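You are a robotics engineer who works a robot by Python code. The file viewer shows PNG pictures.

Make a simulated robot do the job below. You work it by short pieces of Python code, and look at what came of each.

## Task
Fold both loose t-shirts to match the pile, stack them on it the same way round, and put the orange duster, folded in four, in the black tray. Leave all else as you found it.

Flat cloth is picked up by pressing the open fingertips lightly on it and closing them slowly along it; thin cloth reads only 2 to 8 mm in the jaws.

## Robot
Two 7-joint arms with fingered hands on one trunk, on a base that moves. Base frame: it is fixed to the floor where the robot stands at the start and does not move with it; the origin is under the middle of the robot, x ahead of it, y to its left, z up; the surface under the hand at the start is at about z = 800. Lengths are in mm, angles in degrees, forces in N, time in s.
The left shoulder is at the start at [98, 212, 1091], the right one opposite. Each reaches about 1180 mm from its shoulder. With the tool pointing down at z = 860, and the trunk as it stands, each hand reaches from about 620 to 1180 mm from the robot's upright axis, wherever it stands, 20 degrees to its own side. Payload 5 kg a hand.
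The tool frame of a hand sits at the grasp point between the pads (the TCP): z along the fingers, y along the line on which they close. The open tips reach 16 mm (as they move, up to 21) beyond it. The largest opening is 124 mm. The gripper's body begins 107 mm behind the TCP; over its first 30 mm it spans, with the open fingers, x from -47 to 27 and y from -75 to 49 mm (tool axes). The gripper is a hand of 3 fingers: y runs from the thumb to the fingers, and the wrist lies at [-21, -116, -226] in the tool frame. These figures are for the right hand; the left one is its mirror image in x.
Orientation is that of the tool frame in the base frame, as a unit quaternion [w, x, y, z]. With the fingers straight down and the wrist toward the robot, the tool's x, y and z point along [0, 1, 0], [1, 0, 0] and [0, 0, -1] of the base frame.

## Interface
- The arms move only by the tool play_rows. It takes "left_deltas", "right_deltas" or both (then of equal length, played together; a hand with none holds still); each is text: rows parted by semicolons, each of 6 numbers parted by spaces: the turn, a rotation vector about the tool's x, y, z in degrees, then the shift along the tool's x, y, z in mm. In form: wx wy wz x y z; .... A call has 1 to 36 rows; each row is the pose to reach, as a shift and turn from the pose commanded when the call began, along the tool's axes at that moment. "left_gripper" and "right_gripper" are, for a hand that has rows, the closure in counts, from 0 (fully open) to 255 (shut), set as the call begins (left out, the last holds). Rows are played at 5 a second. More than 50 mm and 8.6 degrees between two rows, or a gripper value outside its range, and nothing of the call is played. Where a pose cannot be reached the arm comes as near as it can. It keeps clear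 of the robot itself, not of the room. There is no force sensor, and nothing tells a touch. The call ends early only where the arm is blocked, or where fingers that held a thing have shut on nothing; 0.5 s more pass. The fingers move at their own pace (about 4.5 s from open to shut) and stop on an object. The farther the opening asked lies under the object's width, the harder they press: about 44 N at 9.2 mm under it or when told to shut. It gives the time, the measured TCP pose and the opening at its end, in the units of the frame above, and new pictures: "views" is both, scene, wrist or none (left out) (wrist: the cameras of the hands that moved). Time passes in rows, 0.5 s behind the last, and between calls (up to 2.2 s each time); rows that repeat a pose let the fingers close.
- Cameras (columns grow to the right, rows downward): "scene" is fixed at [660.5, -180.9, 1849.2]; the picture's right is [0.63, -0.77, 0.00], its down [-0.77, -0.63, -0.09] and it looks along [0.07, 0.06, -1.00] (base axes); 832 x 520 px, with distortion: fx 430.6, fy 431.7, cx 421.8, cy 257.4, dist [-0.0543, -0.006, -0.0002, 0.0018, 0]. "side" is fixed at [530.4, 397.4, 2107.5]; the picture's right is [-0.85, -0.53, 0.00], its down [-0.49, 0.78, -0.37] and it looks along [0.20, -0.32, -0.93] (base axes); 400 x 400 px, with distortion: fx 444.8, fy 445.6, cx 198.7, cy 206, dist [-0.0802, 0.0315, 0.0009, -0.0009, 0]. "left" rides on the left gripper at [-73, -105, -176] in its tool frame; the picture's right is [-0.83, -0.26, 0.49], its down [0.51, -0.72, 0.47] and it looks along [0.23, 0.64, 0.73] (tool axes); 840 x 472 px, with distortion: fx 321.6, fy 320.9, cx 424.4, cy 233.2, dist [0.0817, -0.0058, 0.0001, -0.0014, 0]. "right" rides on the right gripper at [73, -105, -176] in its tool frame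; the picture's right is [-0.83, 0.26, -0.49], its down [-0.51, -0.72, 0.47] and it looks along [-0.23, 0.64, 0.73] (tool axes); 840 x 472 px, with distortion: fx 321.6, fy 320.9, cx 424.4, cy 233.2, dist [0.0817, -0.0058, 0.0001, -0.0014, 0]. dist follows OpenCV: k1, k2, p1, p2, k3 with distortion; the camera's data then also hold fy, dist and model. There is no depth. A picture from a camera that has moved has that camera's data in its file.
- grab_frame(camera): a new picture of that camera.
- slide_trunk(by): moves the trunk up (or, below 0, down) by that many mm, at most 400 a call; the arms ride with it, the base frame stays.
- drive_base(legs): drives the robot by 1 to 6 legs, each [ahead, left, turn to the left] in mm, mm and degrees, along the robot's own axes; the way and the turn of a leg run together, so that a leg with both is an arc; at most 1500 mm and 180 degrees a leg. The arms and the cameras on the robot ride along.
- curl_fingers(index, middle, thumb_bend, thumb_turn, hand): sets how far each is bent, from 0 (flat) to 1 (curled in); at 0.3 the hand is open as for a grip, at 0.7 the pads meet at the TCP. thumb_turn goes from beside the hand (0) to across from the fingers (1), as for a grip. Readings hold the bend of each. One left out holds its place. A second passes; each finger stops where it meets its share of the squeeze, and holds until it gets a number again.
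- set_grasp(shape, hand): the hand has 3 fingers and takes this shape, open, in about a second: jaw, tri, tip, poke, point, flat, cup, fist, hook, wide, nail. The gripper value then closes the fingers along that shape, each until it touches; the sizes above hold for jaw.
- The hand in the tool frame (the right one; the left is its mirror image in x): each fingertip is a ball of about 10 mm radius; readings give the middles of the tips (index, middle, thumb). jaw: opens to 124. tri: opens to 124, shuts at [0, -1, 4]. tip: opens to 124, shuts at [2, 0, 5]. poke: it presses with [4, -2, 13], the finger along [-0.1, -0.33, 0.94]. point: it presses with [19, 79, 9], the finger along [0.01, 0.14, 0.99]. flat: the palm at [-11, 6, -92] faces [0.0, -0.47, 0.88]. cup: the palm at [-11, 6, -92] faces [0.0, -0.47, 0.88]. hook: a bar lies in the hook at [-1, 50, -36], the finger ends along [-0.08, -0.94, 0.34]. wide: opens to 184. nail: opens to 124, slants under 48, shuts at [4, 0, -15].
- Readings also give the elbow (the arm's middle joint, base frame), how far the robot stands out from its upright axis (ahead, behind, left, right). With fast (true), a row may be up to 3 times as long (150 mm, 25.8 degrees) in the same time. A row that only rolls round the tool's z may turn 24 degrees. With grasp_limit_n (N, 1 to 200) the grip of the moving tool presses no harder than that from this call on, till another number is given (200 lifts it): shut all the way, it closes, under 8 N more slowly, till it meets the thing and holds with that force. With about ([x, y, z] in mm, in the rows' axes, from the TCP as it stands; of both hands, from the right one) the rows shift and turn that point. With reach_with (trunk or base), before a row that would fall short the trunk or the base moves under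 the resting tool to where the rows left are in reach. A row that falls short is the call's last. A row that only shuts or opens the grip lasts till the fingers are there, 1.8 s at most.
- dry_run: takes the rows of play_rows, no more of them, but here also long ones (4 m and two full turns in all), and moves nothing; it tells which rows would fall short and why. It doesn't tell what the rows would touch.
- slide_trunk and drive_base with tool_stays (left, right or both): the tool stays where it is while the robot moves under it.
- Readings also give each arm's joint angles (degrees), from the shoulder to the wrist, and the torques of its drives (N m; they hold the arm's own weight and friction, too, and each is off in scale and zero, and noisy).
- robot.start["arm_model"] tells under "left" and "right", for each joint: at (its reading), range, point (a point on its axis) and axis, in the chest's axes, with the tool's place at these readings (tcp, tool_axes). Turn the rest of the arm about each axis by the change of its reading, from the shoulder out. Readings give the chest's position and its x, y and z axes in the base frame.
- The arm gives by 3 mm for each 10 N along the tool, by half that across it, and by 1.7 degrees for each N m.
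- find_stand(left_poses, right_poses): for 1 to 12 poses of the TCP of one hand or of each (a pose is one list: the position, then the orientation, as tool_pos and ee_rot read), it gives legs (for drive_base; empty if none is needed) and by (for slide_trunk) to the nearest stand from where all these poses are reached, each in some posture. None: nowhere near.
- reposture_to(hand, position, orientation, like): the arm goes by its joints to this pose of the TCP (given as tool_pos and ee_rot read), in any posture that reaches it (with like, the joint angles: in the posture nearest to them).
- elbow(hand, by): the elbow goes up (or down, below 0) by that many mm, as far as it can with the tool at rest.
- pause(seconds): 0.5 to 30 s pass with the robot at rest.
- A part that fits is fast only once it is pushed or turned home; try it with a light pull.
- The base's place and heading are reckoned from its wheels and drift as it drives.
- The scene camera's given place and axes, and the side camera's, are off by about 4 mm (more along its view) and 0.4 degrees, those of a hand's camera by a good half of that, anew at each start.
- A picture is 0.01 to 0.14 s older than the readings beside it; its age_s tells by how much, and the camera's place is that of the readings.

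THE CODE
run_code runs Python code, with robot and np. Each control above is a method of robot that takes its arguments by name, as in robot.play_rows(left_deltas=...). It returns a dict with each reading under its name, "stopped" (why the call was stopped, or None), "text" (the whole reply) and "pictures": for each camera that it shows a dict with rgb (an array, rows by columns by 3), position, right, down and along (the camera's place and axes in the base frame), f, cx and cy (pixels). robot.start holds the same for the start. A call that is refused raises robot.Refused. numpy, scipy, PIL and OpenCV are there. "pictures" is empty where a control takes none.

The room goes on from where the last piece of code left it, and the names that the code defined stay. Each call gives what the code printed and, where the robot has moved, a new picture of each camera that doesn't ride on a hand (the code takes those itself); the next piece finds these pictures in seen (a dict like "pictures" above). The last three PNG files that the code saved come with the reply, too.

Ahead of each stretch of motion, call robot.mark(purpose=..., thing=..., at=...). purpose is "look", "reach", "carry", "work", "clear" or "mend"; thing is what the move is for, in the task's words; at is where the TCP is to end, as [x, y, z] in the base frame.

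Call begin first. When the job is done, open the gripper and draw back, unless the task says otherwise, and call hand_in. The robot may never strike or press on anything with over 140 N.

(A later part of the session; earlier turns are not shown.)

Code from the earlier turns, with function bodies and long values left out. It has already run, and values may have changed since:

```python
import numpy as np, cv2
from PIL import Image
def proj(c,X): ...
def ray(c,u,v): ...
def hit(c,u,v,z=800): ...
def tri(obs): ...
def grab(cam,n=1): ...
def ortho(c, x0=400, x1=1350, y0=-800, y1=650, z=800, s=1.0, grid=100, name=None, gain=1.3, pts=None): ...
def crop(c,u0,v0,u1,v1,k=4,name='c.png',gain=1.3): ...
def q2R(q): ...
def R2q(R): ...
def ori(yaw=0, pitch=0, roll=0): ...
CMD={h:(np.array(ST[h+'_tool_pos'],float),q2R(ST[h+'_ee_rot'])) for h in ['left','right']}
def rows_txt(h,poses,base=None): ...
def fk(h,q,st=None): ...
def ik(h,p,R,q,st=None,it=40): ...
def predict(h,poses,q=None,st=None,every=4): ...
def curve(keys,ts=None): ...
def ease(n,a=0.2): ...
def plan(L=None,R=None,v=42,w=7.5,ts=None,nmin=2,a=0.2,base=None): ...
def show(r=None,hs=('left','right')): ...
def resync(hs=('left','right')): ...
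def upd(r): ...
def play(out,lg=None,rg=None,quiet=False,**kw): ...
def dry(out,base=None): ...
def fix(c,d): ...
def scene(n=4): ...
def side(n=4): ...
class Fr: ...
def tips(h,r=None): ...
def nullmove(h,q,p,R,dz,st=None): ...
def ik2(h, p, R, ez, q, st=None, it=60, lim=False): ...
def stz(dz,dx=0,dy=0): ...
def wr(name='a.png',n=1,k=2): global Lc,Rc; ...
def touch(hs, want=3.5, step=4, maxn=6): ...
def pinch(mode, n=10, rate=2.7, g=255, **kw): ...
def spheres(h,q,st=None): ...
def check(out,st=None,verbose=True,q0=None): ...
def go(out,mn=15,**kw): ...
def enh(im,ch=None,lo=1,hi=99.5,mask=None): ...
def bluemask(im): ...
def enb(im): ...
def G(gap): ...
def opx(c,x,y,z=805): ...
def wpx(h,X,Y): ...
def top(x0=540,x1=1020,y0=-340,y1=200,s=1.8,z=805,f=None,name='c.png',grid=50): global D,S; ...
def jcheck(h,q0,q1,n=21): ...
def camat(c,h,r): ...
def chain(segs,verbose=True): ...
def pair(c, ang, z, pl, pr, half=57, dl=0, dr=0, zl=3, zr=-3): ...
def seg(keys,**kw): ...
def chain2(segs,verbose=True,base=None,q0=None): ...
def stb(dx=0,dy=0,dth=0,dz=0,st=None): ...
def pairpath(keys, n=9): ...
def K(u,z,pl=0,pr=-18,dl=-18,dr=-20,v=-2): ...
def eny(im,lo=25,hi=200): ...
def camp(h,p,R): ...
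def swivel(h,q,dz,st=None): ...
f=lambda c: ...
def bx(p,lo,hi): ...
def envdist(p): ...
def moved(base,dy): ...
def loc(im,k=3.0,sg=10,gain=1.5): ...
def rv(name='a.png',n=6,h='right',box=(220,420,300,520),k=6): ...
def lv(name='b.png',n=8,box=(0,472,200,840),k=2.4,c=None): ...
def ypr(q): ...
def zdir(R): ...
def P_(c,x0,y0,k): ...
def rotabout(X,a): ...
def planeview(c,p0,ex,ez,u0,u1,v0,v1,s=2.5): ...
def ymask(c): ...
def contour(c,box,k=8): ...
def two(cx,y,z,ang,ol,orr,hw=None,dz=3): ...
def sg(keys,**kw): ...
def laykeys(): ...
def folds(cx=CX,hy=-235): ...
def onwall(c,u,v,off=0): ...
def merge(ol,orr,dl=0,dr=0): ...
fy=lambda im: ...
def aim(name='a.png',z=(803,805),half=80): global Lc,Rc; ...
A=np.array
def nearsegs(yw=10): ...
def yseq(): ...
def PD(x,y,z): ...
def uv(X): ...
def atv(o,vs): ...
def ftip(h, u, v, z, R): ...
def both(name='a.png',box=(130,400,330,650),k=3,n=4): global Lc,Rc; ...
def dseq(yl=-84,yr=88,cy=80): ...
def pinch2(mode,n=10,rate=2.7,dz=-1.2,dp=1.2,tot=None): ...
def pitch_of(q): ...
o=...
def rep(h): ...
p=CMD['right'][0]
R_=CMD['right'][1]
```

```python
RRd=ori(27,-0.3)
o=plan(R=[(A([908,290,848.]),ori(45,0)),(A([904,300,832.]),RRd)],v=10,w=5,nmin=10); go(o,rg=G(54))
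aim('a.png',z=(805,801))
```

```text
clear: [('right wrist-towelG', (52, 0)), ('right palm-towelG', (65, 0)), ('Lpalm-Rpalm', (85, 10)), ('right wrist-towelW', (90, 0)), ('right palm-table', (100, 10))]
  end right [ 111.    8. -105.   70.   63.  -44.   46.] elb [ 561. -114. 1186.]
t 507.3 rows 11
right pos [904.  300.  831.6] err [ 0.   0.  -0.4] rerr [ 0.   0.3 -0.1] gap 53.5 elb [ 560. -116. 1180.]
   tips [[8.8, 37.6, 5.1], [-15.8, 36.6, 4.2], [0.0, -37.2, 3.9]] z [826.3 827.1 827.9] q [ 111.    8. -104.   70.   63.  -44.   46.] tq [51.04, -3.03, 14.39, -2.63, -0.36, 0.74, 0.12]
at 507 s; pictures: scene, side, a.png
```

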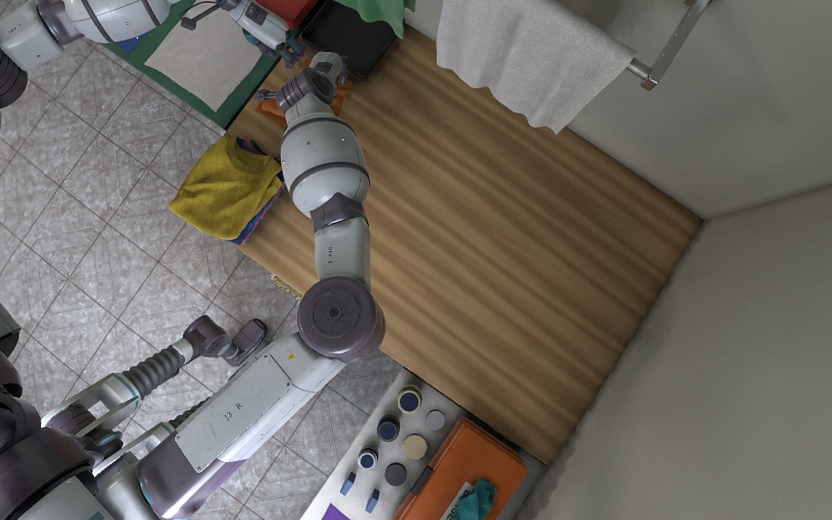

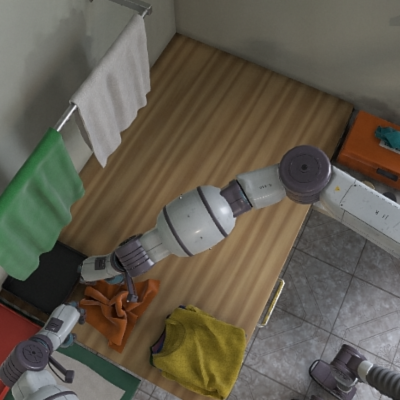

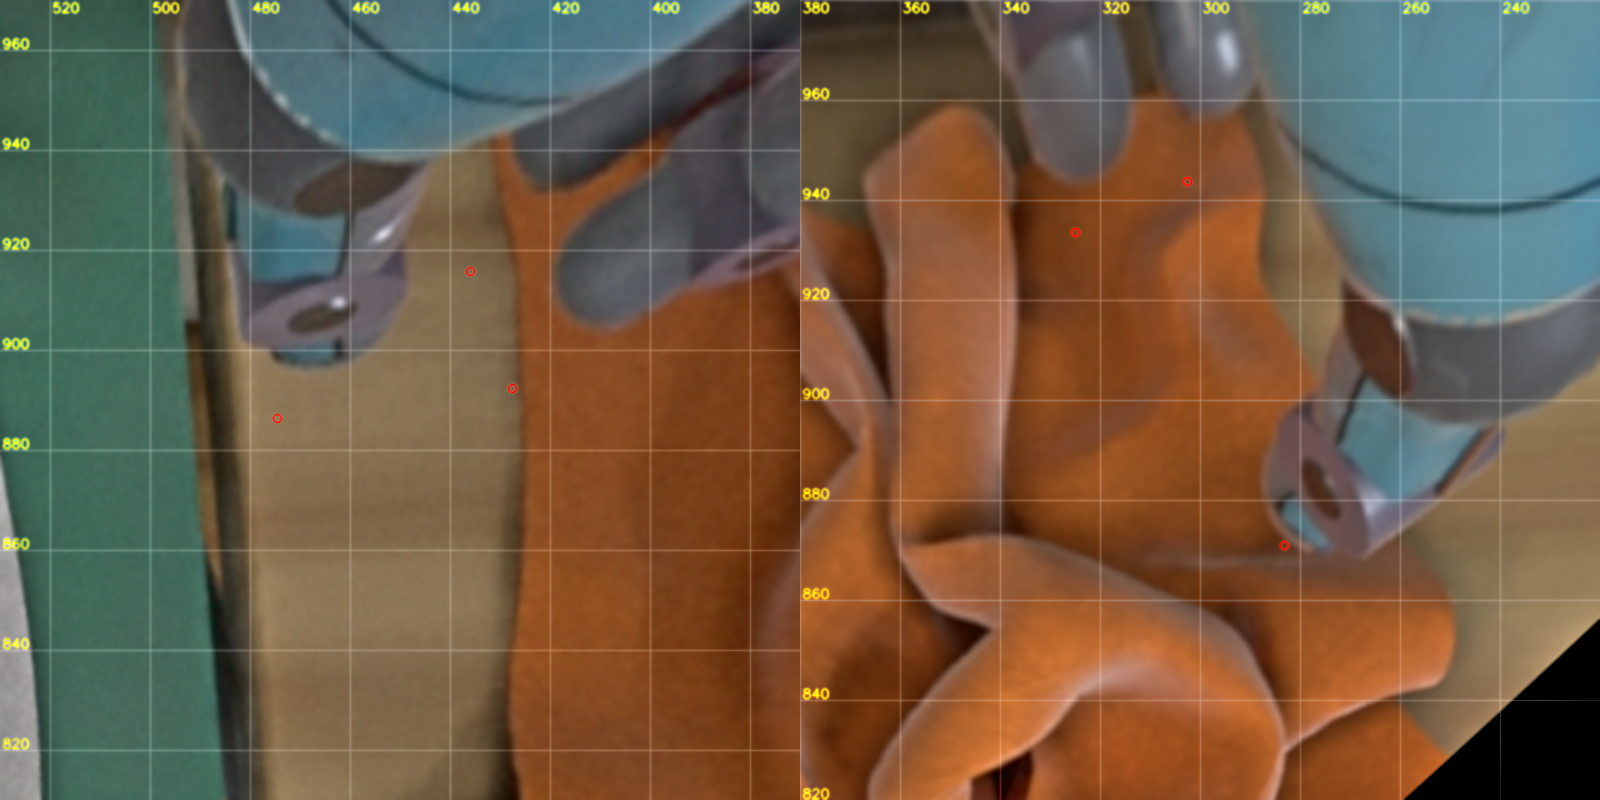

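```python
go({'right':[(A([909,301,823.]),RRd),(A([911,302,813.]),RRd),(A([911,302,806.]),RRd)]},quiet=True); rep('right')
touch(['right'],want=4); rep('right')
```

```text
clear: [('right palm-table', (74, 2)), ('Lpalm-Rpalm', (86, 0)), ('right cam-pile', (95, 2)), ('right palm-towelG', (105, 0)), ('Lpalm-Rcam', (114, 2))]
  end right [ 109.    7. -105.   67.   62.  -43.   45.] elb [ 560. -103. 1165.]
right z 809.7 lag 3.7 pitch (np.float64(-0.12), np.float64(0.2)) cmd -0.3 tips [[8.8, 37.6, 5.1], [-15.8, 36.6, 4.2], [0.0, -37.2, 3.9]] [0.52, 0.53, 0.53, 1.0]
right z 809.7 lag 3.7 pitch (np.float64(-0.12), np.float64(0.2)) cmd -0.3 tips [[8.8, 37.6, 5.1], [-15.8, 36.6, 4.2], [0.0, -37.2, 3.9]] [0.52, 0.53, 0.53, 1.0]
at 508 s; pictures: scene, side
```

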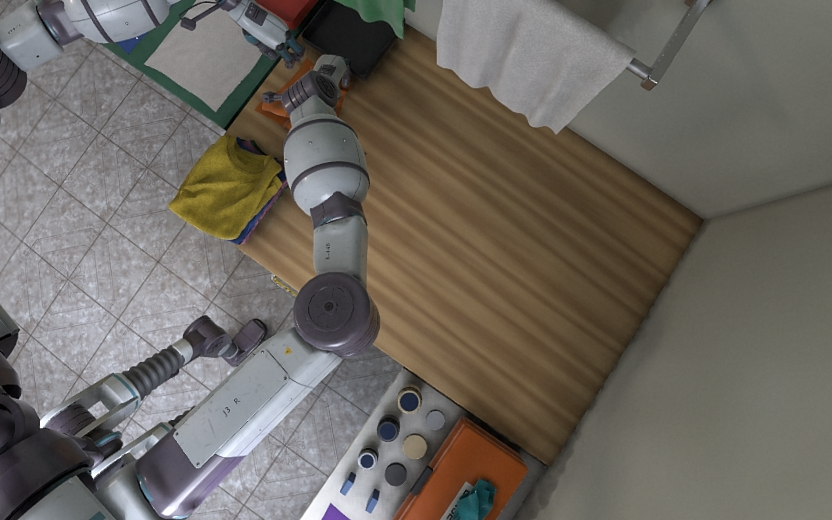

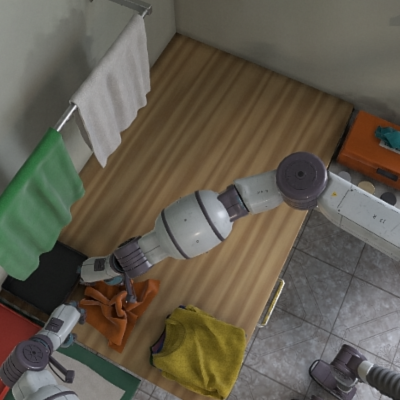

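```python
CMD['right']=CMD['right']
p=CMD['right'][0]; d=A([np.cos(np.radians(27)),np.sin(np.radians(27)),0])
play({'right':[(p-d*min(22,2.2*(i+1))+[0,0,-min(1,.2*i)],ori(27,-0.05-0.03*i)) for i in range(13)]},rg=255,quiet=True); rep('right')
c=rv('a12.png',8,box=(220,400,300,500),k=7)
```

```text
right z 809.6 lag 4.6 pitch (np.float64(-0.22), np.float64(0.14)) cmd -0.41 tips [[9.6, 7.1, 5.2], [-13.6, 4.0, 4.9], [0.5, -10.0, 3.7]] [0.7, 0.71, 0.7, 1.0]
at 511 s; pictures: scene, side, a12.png
```

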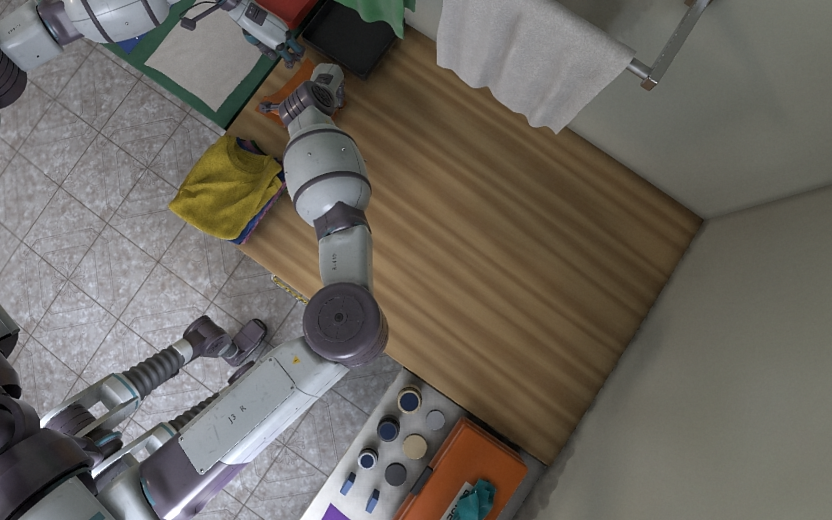

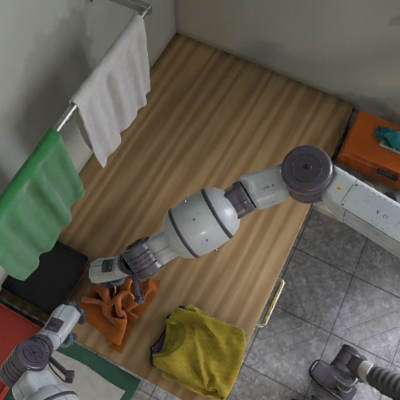

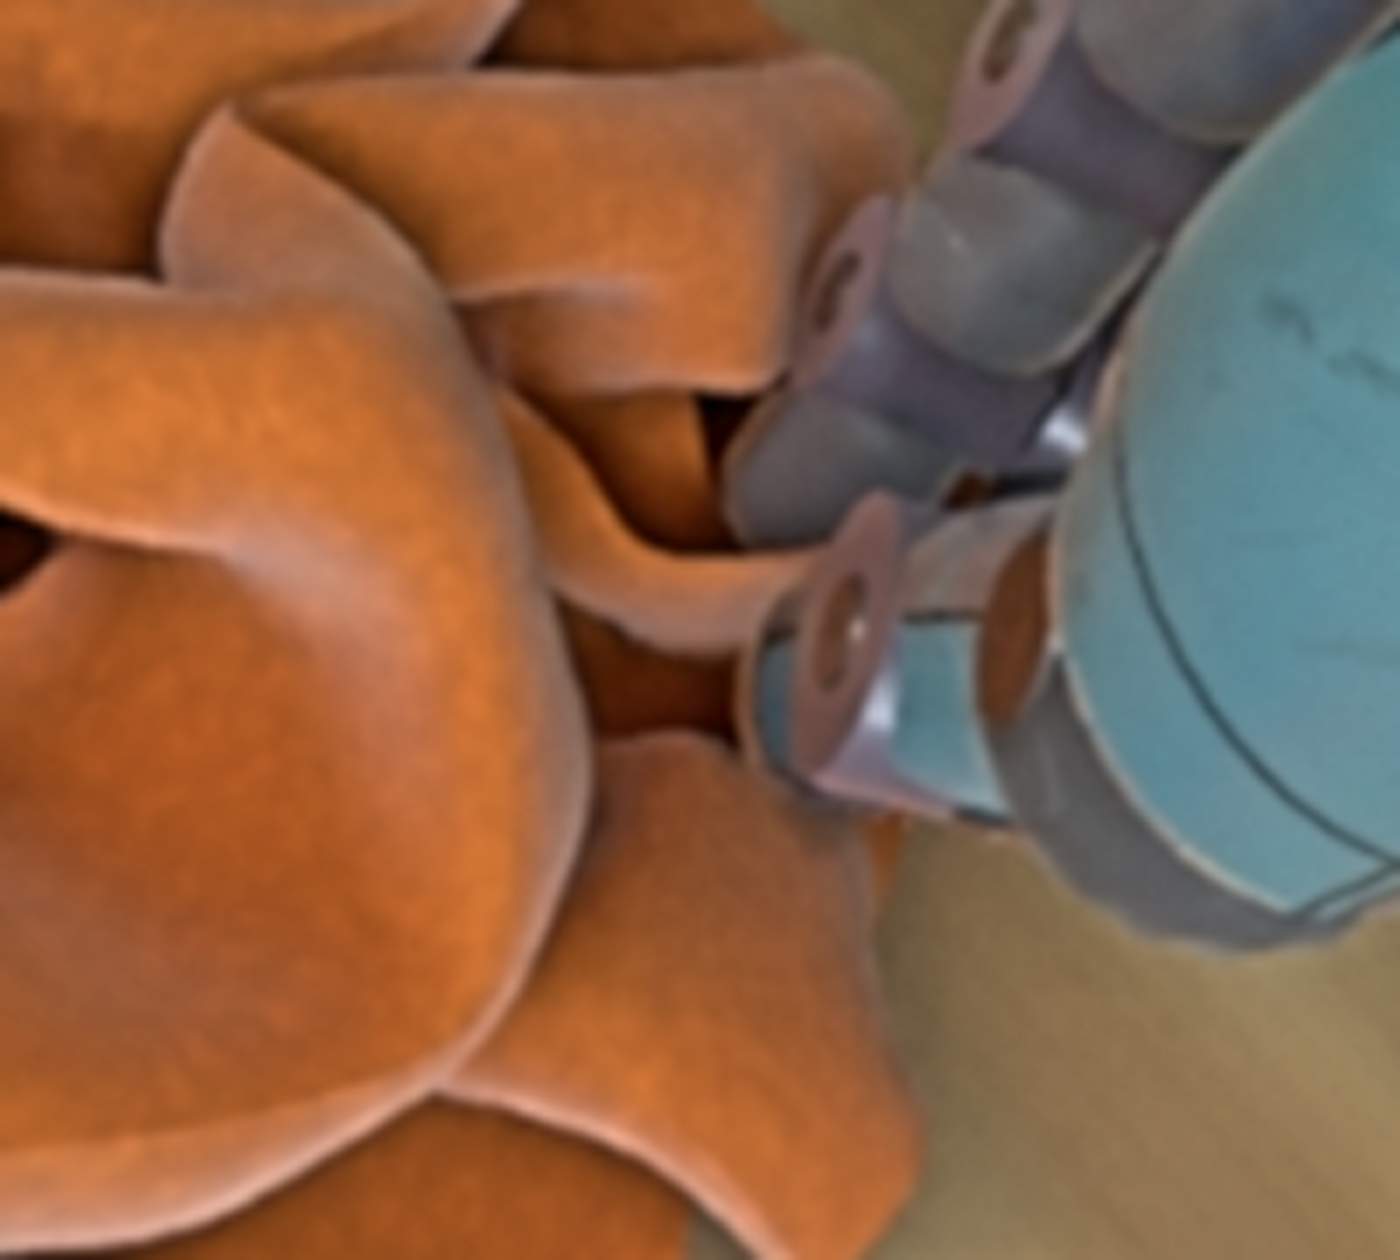

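```python
robot.mark(purpose='reach',thing='orange duster',at=[905,405,817])
oR=plan(R=[(A([892,285,835.]),ori(26,0)),(A([900,215,855.]),ori(18,0))],v=14)
oL=plan(L=[(A([895,435,858.]),ori(-40,0)),(A([900,408,846.]),ori(-8,-0.3))],v=12,w=7.5)
go(merge(oL,oR,dl=2),lg=G(54))
aim('a.png',z=(805,801)); both('a13.png',box=(100,420,300,680),k=2.5)
```

```text
clear: [('Lcam-Rcam', (49, 12)), ('left palm-ltable', (72, 1)), ('right palm-table', (78, 0)), ('right cam-pile', (85, 0)), ('left palm-towelG', (89, 3))]
  end left [ 111.   52. -103.   91.   57.  -46.   51.] elb [ 459.  709. 1204.]
  end right [ 113.   17. -104.   79.   58.  -49.   56.] elb [ 546. -186. 1201.]
t 514.1 rows 13
left pos [900.2 407.5 846.3] err [ 0.2 -0.5  0.3] rerr [-0.2 -0.1  0.1] gap 51.4 elb [ 459.  711. 1203.]
   tips [[-9.4, 35.8, 4.9], [15.2, 35.7, 4.9], [-0.4, -37.3, 4.1]] z [841.4 841.3 842.2] q [ 111.   52. -103.   91.   57.  -46.   51.] tq [38.25, 5.83, 18.63, 3.04, -0.78, 0.89, 0.13]
right pos [899.8 214.4 854.8] err [-0.2 -0.6 -0.2] rerr [-0.   0.2 -0.1] gap 0.0 elb [ 546. -187. 1203.]
   tips [[8.9, 5.6, 5.8], [-13.6, 4.0, 4.9], [0.5, -10.0, 3.7]] z [849.  849.9 851.1] q [ 113.   17. -105.   80.   58.  -49.   57.] tq [50.53, -2.24, 14.88, -3.22, -0.3, 0.6, 0.05]
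at 514 s; pictures: scene, side, a.png, a13.png
```

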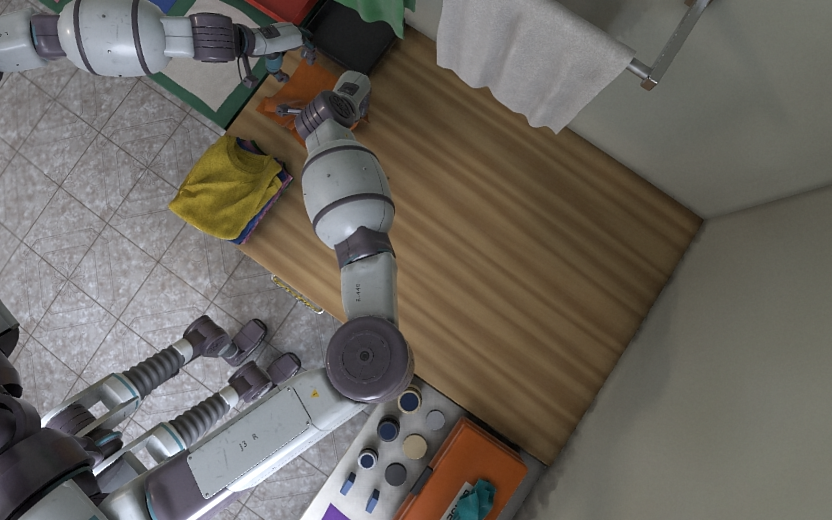

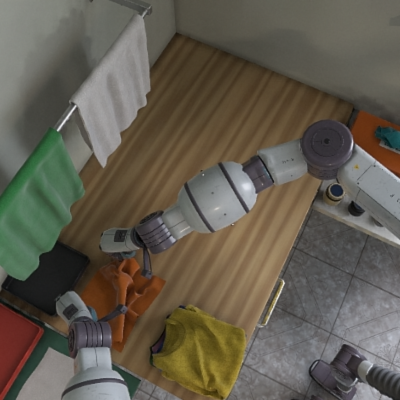

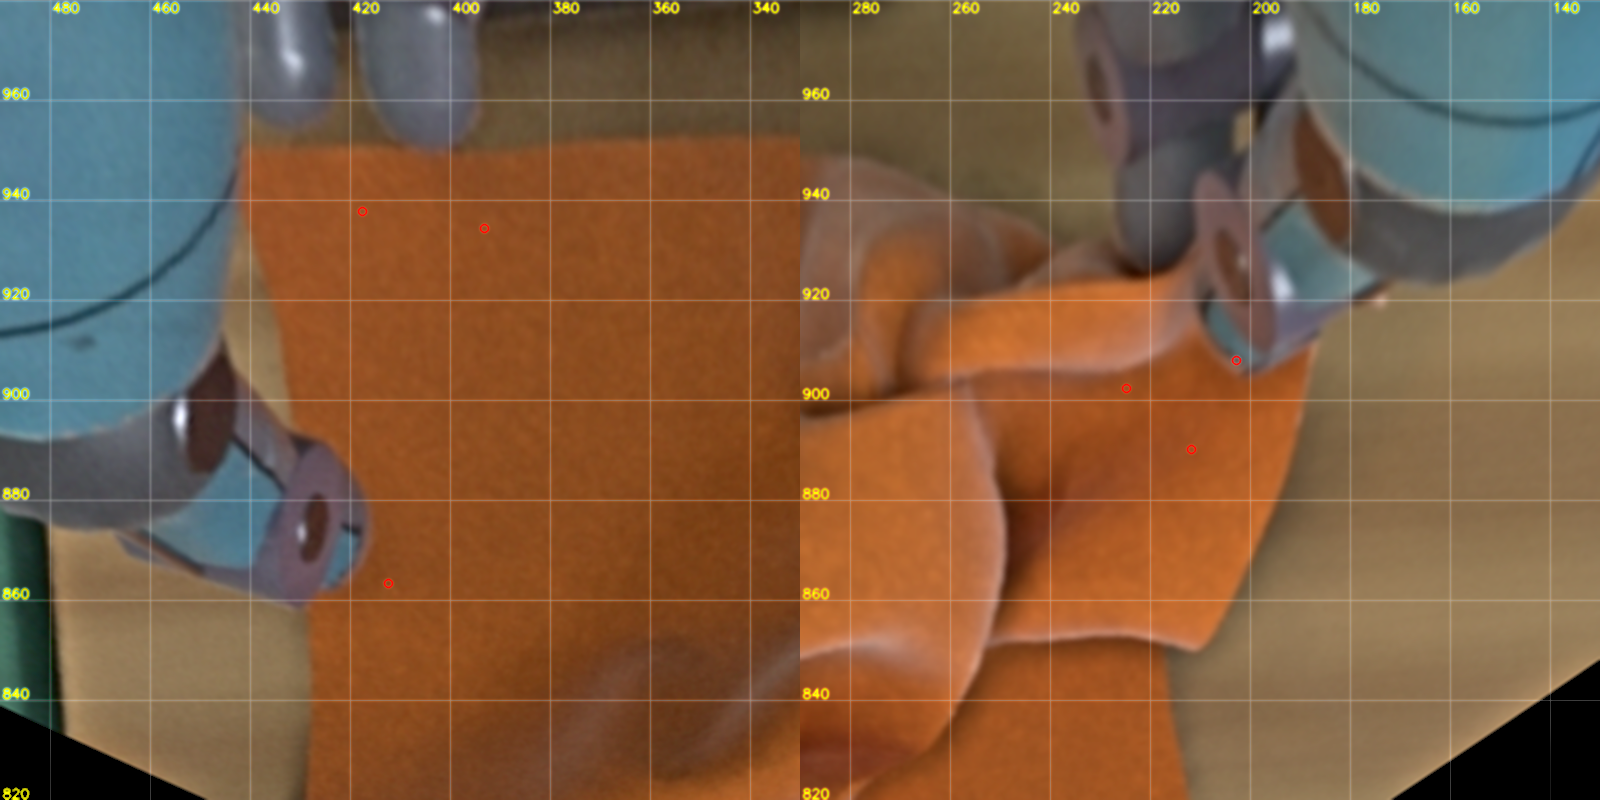

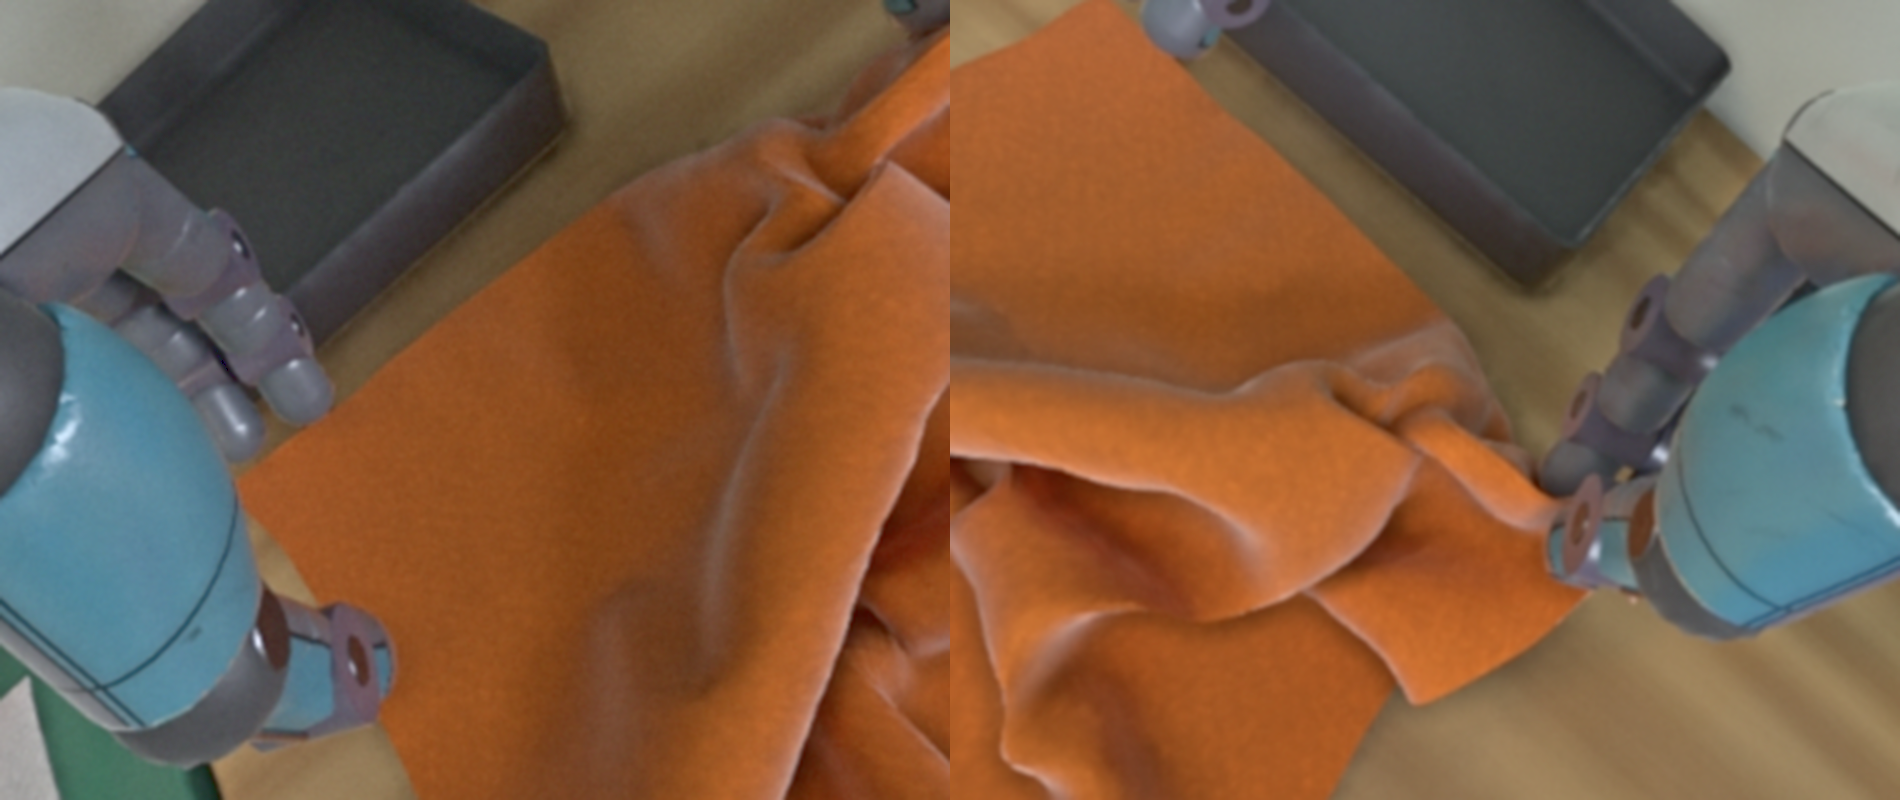

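```python
RLd=ori(-2,-0.1)
go({'left':[(A([902,410,836.]),ori(-5,-.1)),(A([904,412,824.]),RLd),(A([904,412,814.5]),RLd)]},quiet=True); rep('left')
touch(['left'],want=4); rep('left')
```

```text
clear: [('Lcam-Rcam', (48, 0)), ('left palm-ltable', (58, 2)), ('left palm-table', (83, 2)), ('Lcam-Rpalm', (95, 2)), ('Lwrist-Rcam', (100, 2))]
  end left [ 109.   51. -103.   90.   51.  -47.   60.] elb [ 466.  702. 1187.]
left z 816.6 lag 2.1 pitch (np.float64(0.09), np.float64(-0.24)) cmd -0.1 tips [[-9.4, 35.8, 4.9], [15.2, 35.7, 4.9], [-0.4, -37.0, 4.1]] [0.53, 0.53, 0.54, 1.0]
{'left': (816.4, np.float64(3.8))}
left z 816.4 lag 3.8 pitch (np.float64(0.09), np.float64(-0.24)) cmd -0.1 tips [[-9.4, 35.8, 4.9], [15.2, 35.7, 4.9], [-0.3, -37.5, 3.0]] [0.53, 0.53, 0.53, 1.0]
at 516 s; pictures: scene, side
```

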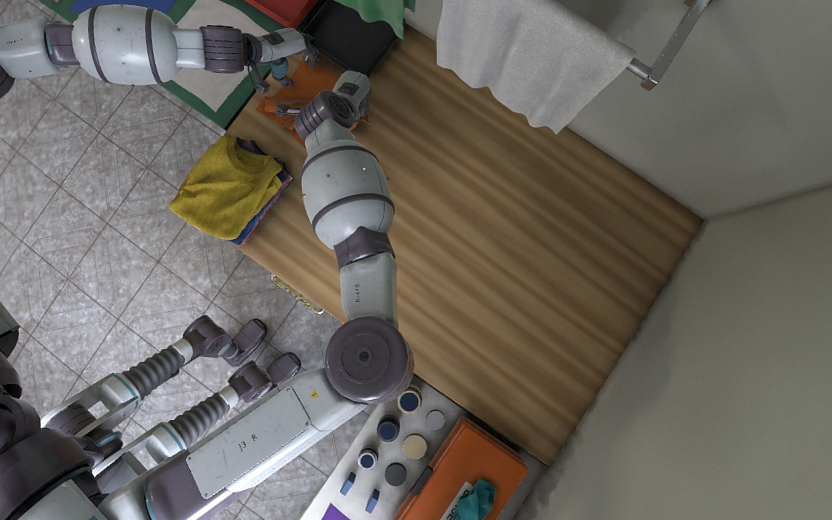

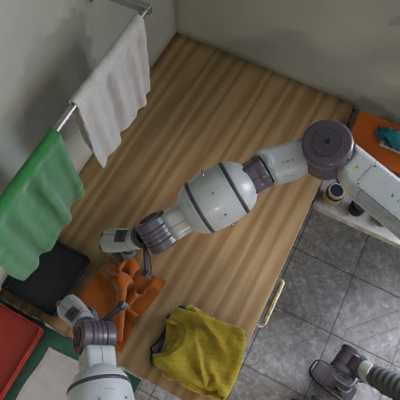

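```python
p=CMD['left'][0]; d=A([np.cos(np.radians(-2)),np.sin(np.radians(-2)),0])
play({'left':[(p-d*min(22,2.2*(i+1))+[0,0,-min(1,.2*i)],ori(-2,-0.2-0.04*i)) for i in range(13)]},lg=255,quiet=True); rep('left')
o=plan(L=[(A([882,412,860.]),ori(-3,0))],v=16); go(o,quiet=True); rep('left')
both('a14.png',box=(100,420,300,680),k=2.5)
```

```text
left z 816.6 lag 5.0 pitch (np.float64(-0.4), np.float64(-0.25)) cmd -0.68 tips [[-9.8, 4.8, 6.4], [13.9, 6.4, 4.7], [0.3, -13.0, 3.9]] [0.69, 0.71, 0.7, 1.0]
clear: [('Lcam-Rcam', (44, 2)), ('left palm-ltable', (63, 0)), ('left palm-table', (90, 0)), ('left cam-pile', (101, 0)), ('Lwrist-Rcam', (102, 0))]
  end left [ 112.   54. -102.   95.   53.  -50.   59.] elb [ 448.  721. 1207.]
left z 859.9 lag -0.1 pitch (np.float64(-0.16), np.float64(-0.17)) cmd 0.0 tips [[-9.0, 6.1, 5.7], [12.0, 6.2, 5.1], [-0.9, -11.8, 3.8]] [0.69, 0.71, 0.7, 1.0]
at 521 s; pictures: scene, side, a14.png
```

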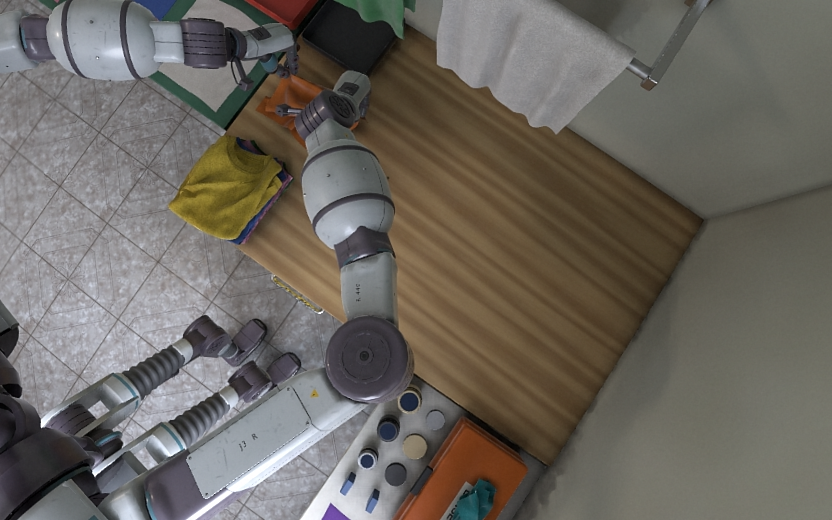

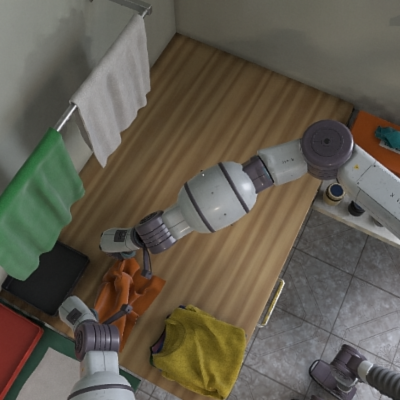

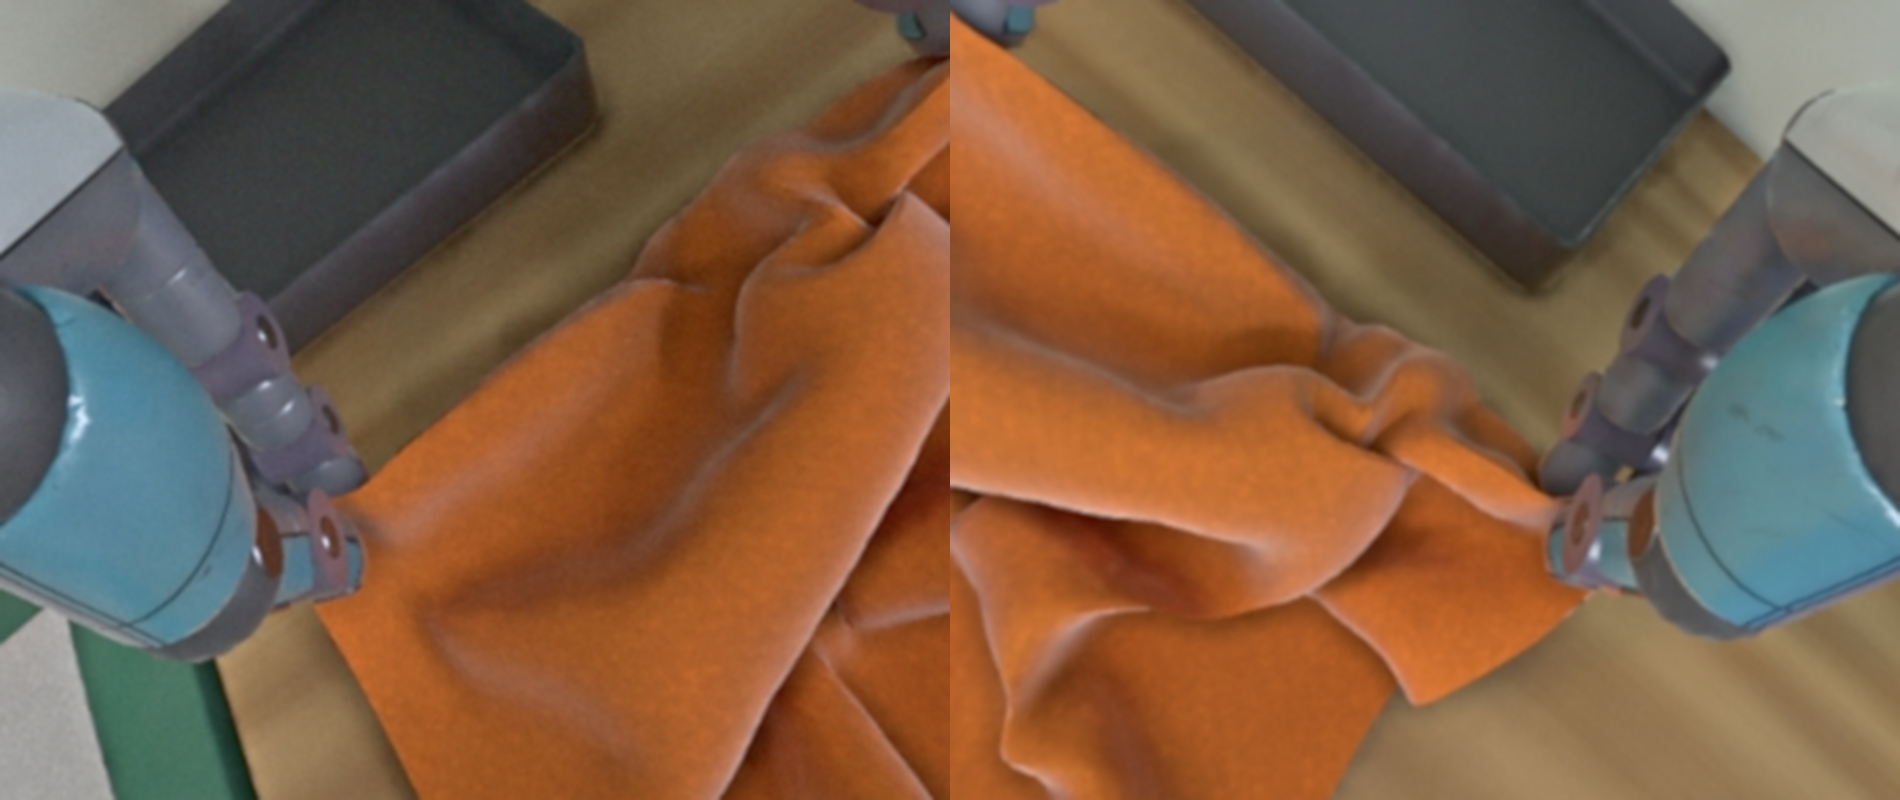

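```python
robot.mark(purpose='work',thing='orange duster',at=[885,215,1110])
o=plan(L=[(A([862,400,960.]),ori(-3,0)),(A([860,330,1070.]),ori(-3,0)),(A([880,220,1113.]),ori(-3,0))],
       R=[(A([875,185,954.]),ori(12,0)),(A([868,103,1064.]),ori(8,0)),(A([884,-10,1107.]),ori(6,0))],v=30)
go(o)
Lc=grab('left',3);Rc=grab('right',3); Image.fromarray(np.vstack([loc(cv2.resize(c['rgb'],None,fx=1.7,fy=1.7,interpolation=cv2.INTER_CUBIC),1,20,1.3) for c in (Lc,Rc)])).save('a15.png')
```

```text
clear: [('Lcam-Rcam', (43, 0)), ('right palm-towelG', (86, 2)), ('left palm-towelG', (90, 15)), ('right palm-towelW', (102, 15)), ('left palm-ltable', (104, 0))]
  end left [129.  39. -95.  97.  67. -73.  63.] elb [ 525.  619. 1320.]
  end right [130.  40. -98.  93.  73. -63.  49.] elb [ 451. -350. 1328.]
t 524.5 rows 16
left pos [ 879.4  220.2 1113.3] err [-0.6  0.2  0.3] rerr [ 0.1 -0.1  0.1] gap 0.0 elb [ 524.  619. 1318.]
   tips [[-9.0, 6.1, 5.7], [12.0, 6.2, 5.1], [-0.9, -11.8, 3.8]] z [1107.6 1108.2 1109.5] q [128.  39. -94.  96.  67. -73.  63.] tq [40.69, 2.22, 19.01, 0.59, -1.38, 0.55, 0.19]
right pos [ 884.7  -10.8 1106.7] err [ 0.7 -0.8 -0.3] rerr [-0.   0.2 -0. ] gap 0.0 elb [ 451. -350. 1327.]
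   tips [[8.9, 5.6, 5.8], [-13.6, 4.0, 4.9], [0.5, -10.0, 3.7]] z [1100.9 1101.8 1103. ] q [130.  40. -98.  92.  73. -63.  49.] tq [45.99, -4.09, 15.21, -6.03, -0.66, 0.52, 0.25]
at 526 s; pictures: scene, side, a15.png
```

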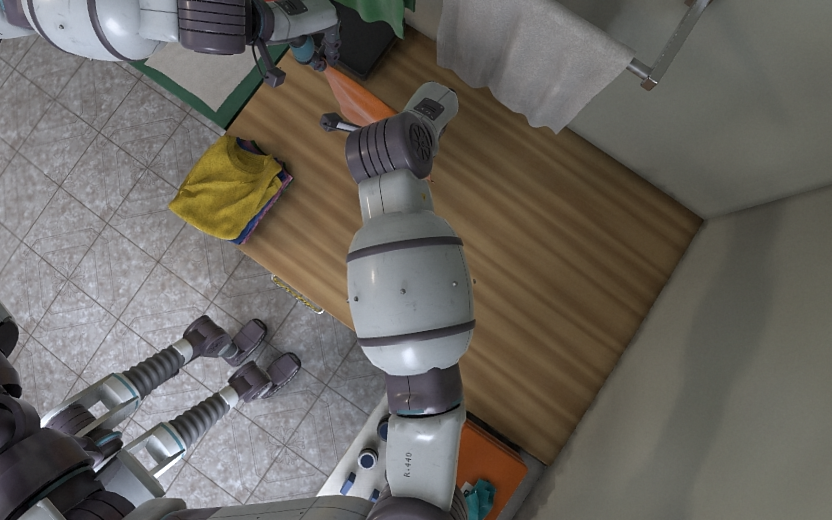

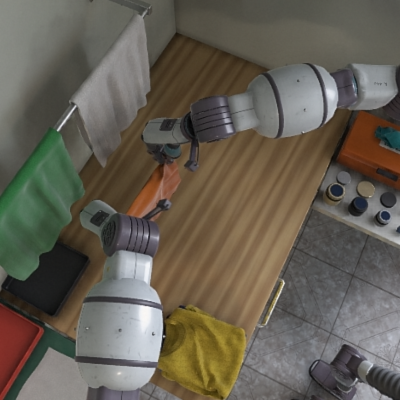

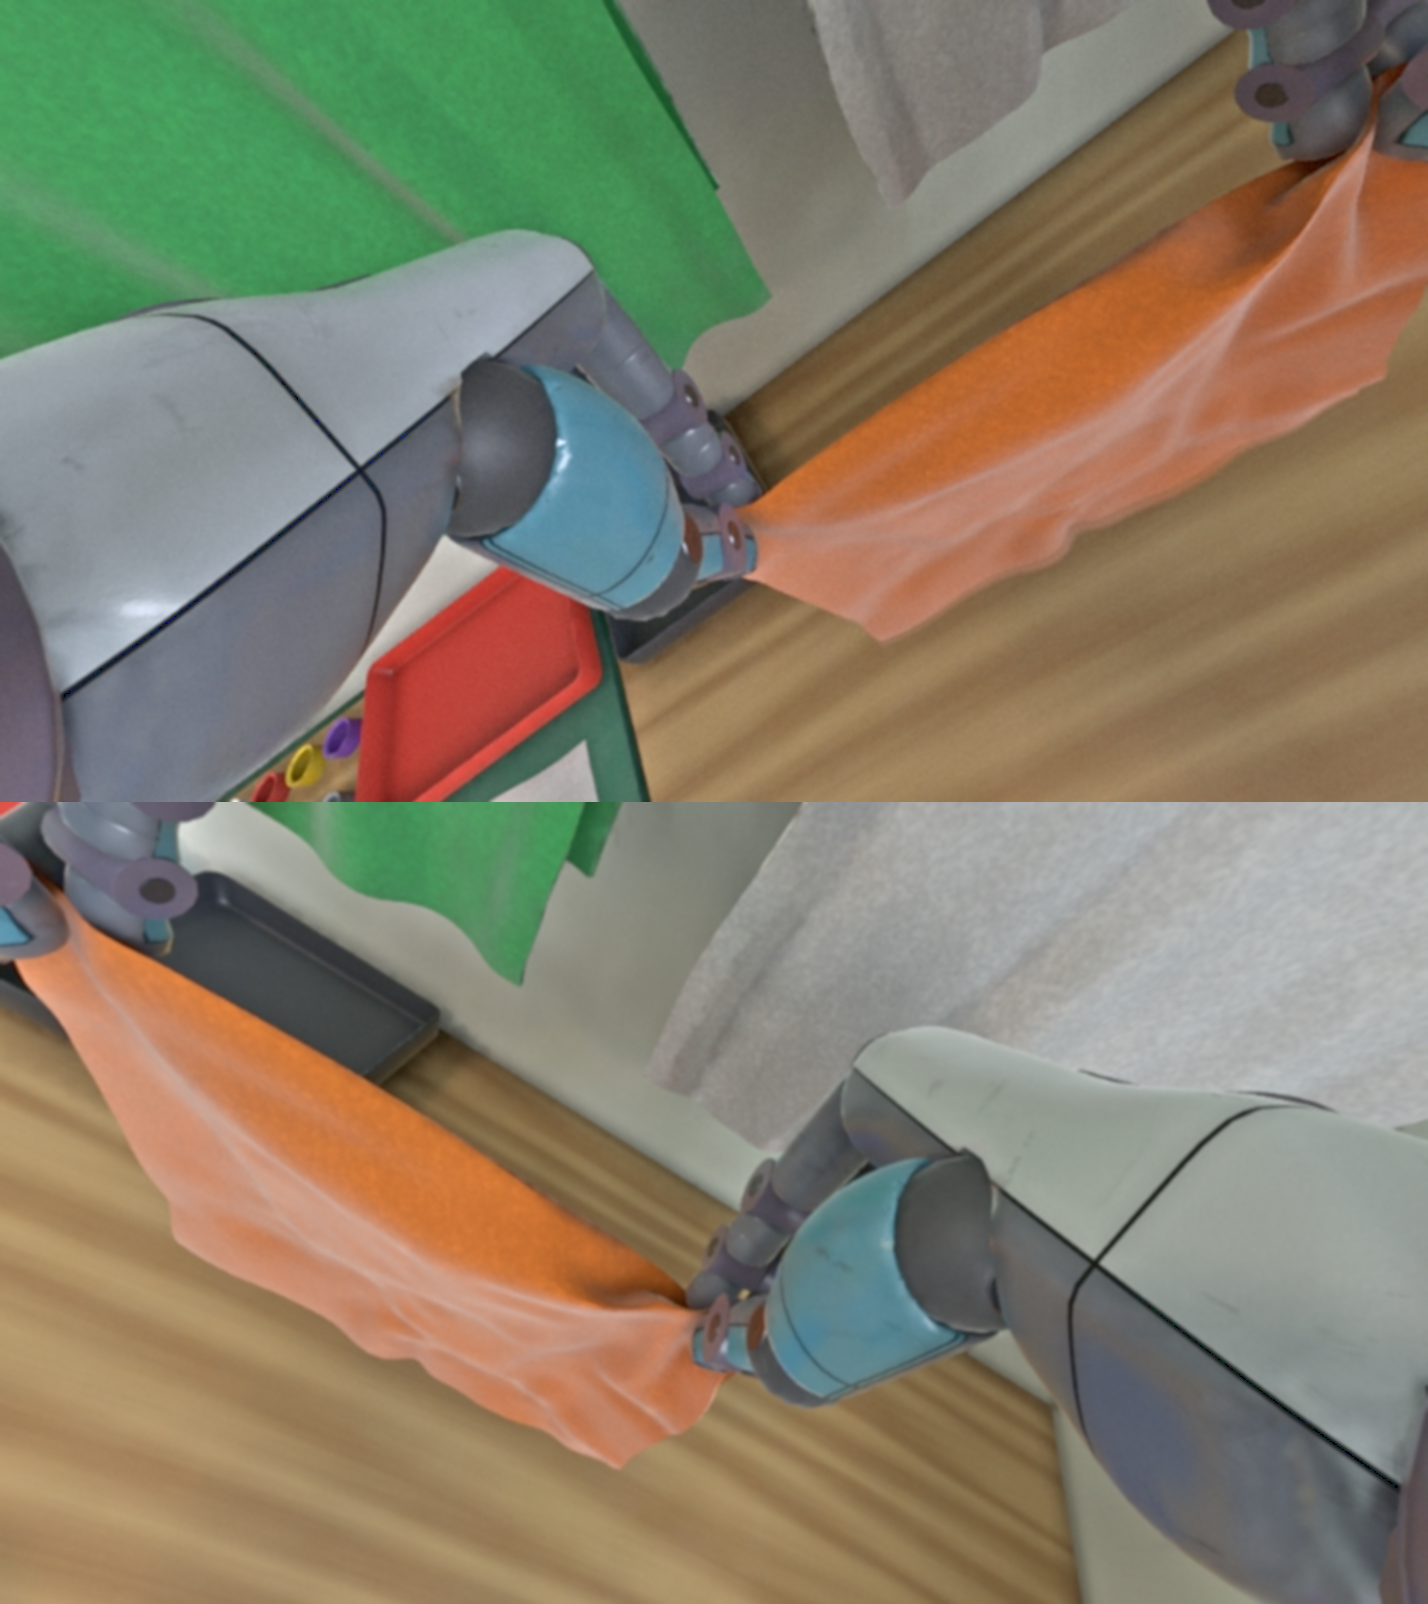

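```python
l_=P_(Lc,0,0,1.7); r_=P_(Rc,0,-472,1.7)
for n,a,b in [('BL',(885,640),(175,1238)),('BR',(1385,376),(620,1467)),('Bmid kink',(1072,535),(412,1358))]:
    X,e=tri([l_(*a),r_(*b)]); print(n,X.round(),np.round(e,1))
def planex(c,x,y0,y1,z0,z1,s=2.5):
    yy,zz=np.meshgrid(np.arange(y1,y0,-1/s),np.arange(z1,z0,-1/s)); X=np.stack([np.full_like(yy,x),yy,zz],-1); uvv=proj(c,X).astype(np.float32)
    im=cv2.remap(c['rgb'].astype(np.uint8),uvv[...,0],uvv[...,1],cv2.INTER_CUBIC); im=np.ascontiguousarray(loc(im,1,20,1.3))
    for y in range(int(np.ceil(y0/50)*50),y1,50): cv2.line(im,(int((y1-y)*s),0),(int((y1-y)*s),im.shape[0]),(255,255,255),1); cv2.putText(im,str(y),(int((y1-y)*s)+2,12),0,.45,(255,255,0),1)
    for z in range(int(np.ceil(z0/50)*50),z1,50): cv2.line(im,(0,int((z1-z)*s)),(im.shape[1],int((z1-z)*s)),(255,255,255),1); cv2.putText(im,str(z),(2,int((z1-z)*s)-2),0,.45,(255,255,0),1)
    return im
Image.fromarray(np.hstack([planex(c,878,-80,290,800,1140) for c in (Lc,Rc)])).save('p.png')
```

```text
BL [866. 225. 892.] [0.6 0.6]
BR [861. -44. 949.] [0.8 0.8]
Bmid kink [874.  90. 878.] [0. 0.]
at 526 s; pictures: p.png
```

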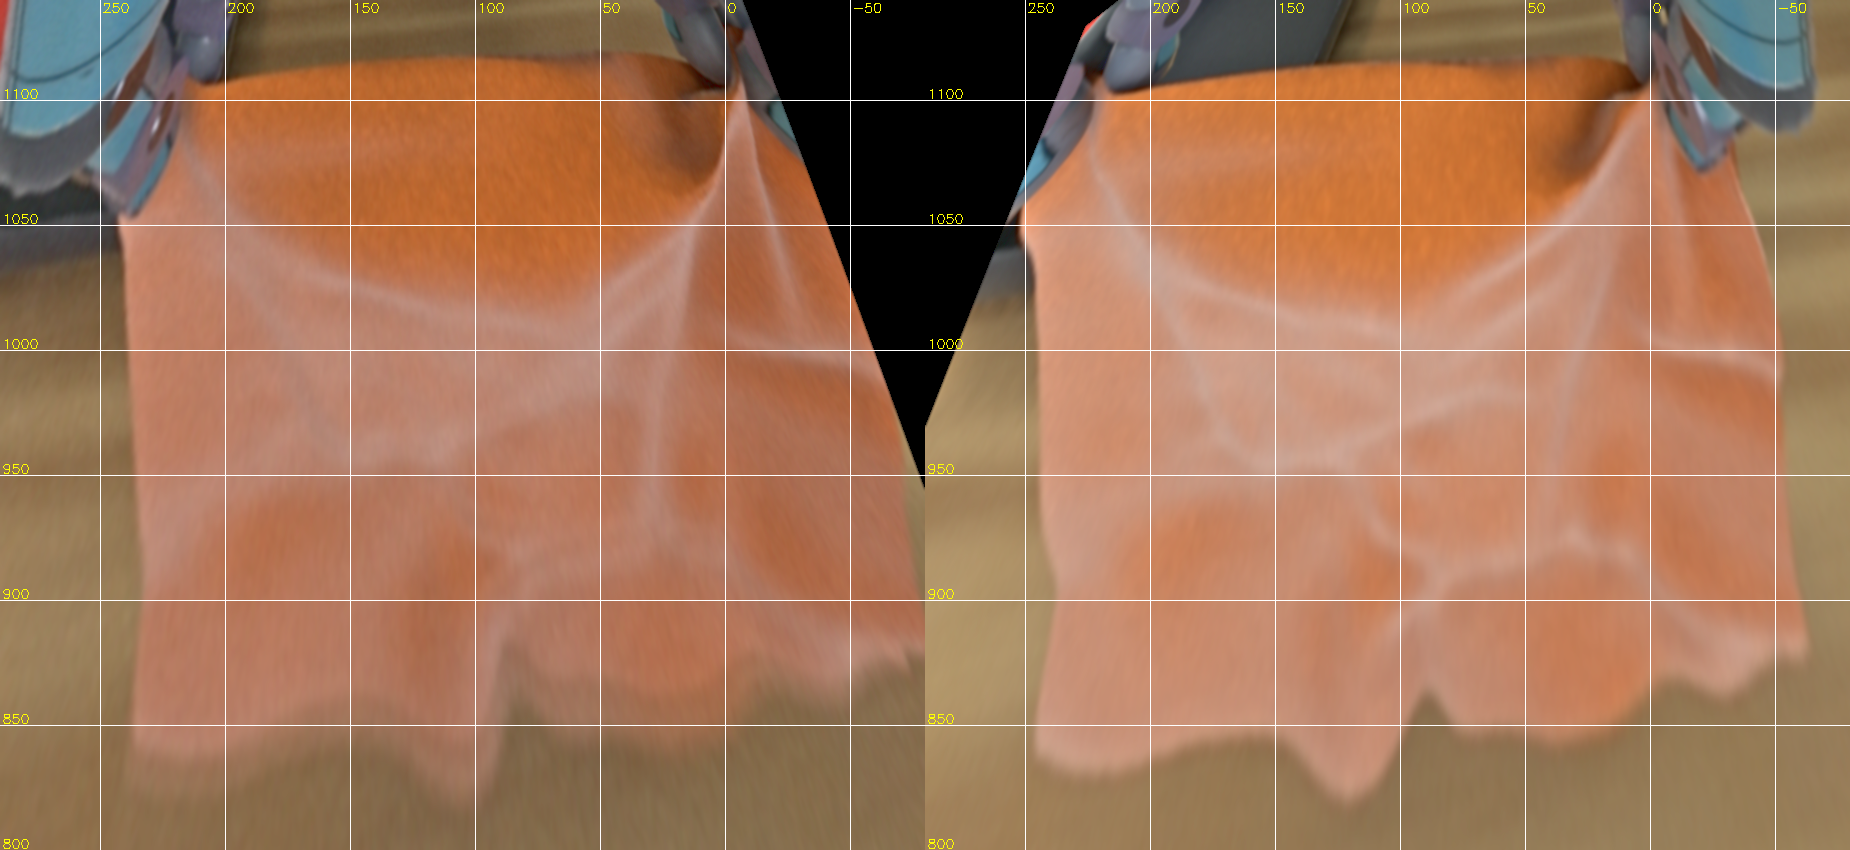

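```python
D=side(); S=scene()
a=loc(cv2.resize(D['rgb'][130:260,90:220],None,fx=7,fy=7,interpolation=cv2.INTER_CUBIC),1.2,25,1.3)
b=loc(cv2.resize(S['rgb'][60:190,320:450],None,fx=7,fy=7,interpolation=cv2.INTER_CUBIC),1.2,25,1.3)
Image.fromarray(np.hstack([a,b])).save('p1.png')
Lc=grab('left',4);Rc=grab('right',4)
Image.fromarray(np.hstack([loc(cv2.resize(Lc['rgb'][120:400,600:840],None,fx=3.8,fy=3.8,interpolation=cv2.INTER_CUBIC),1.5,20,1.2),loc(cv2.resize(Rc['rgb'][170:450,200:440],None,fx=3.8,fy=3.8,interpolation=cv2.INTER_CUBIC),1.5,20,1.2)])).save('p2.png')
```

```text
at 526 s; pictures: p1.png, p2.png
```

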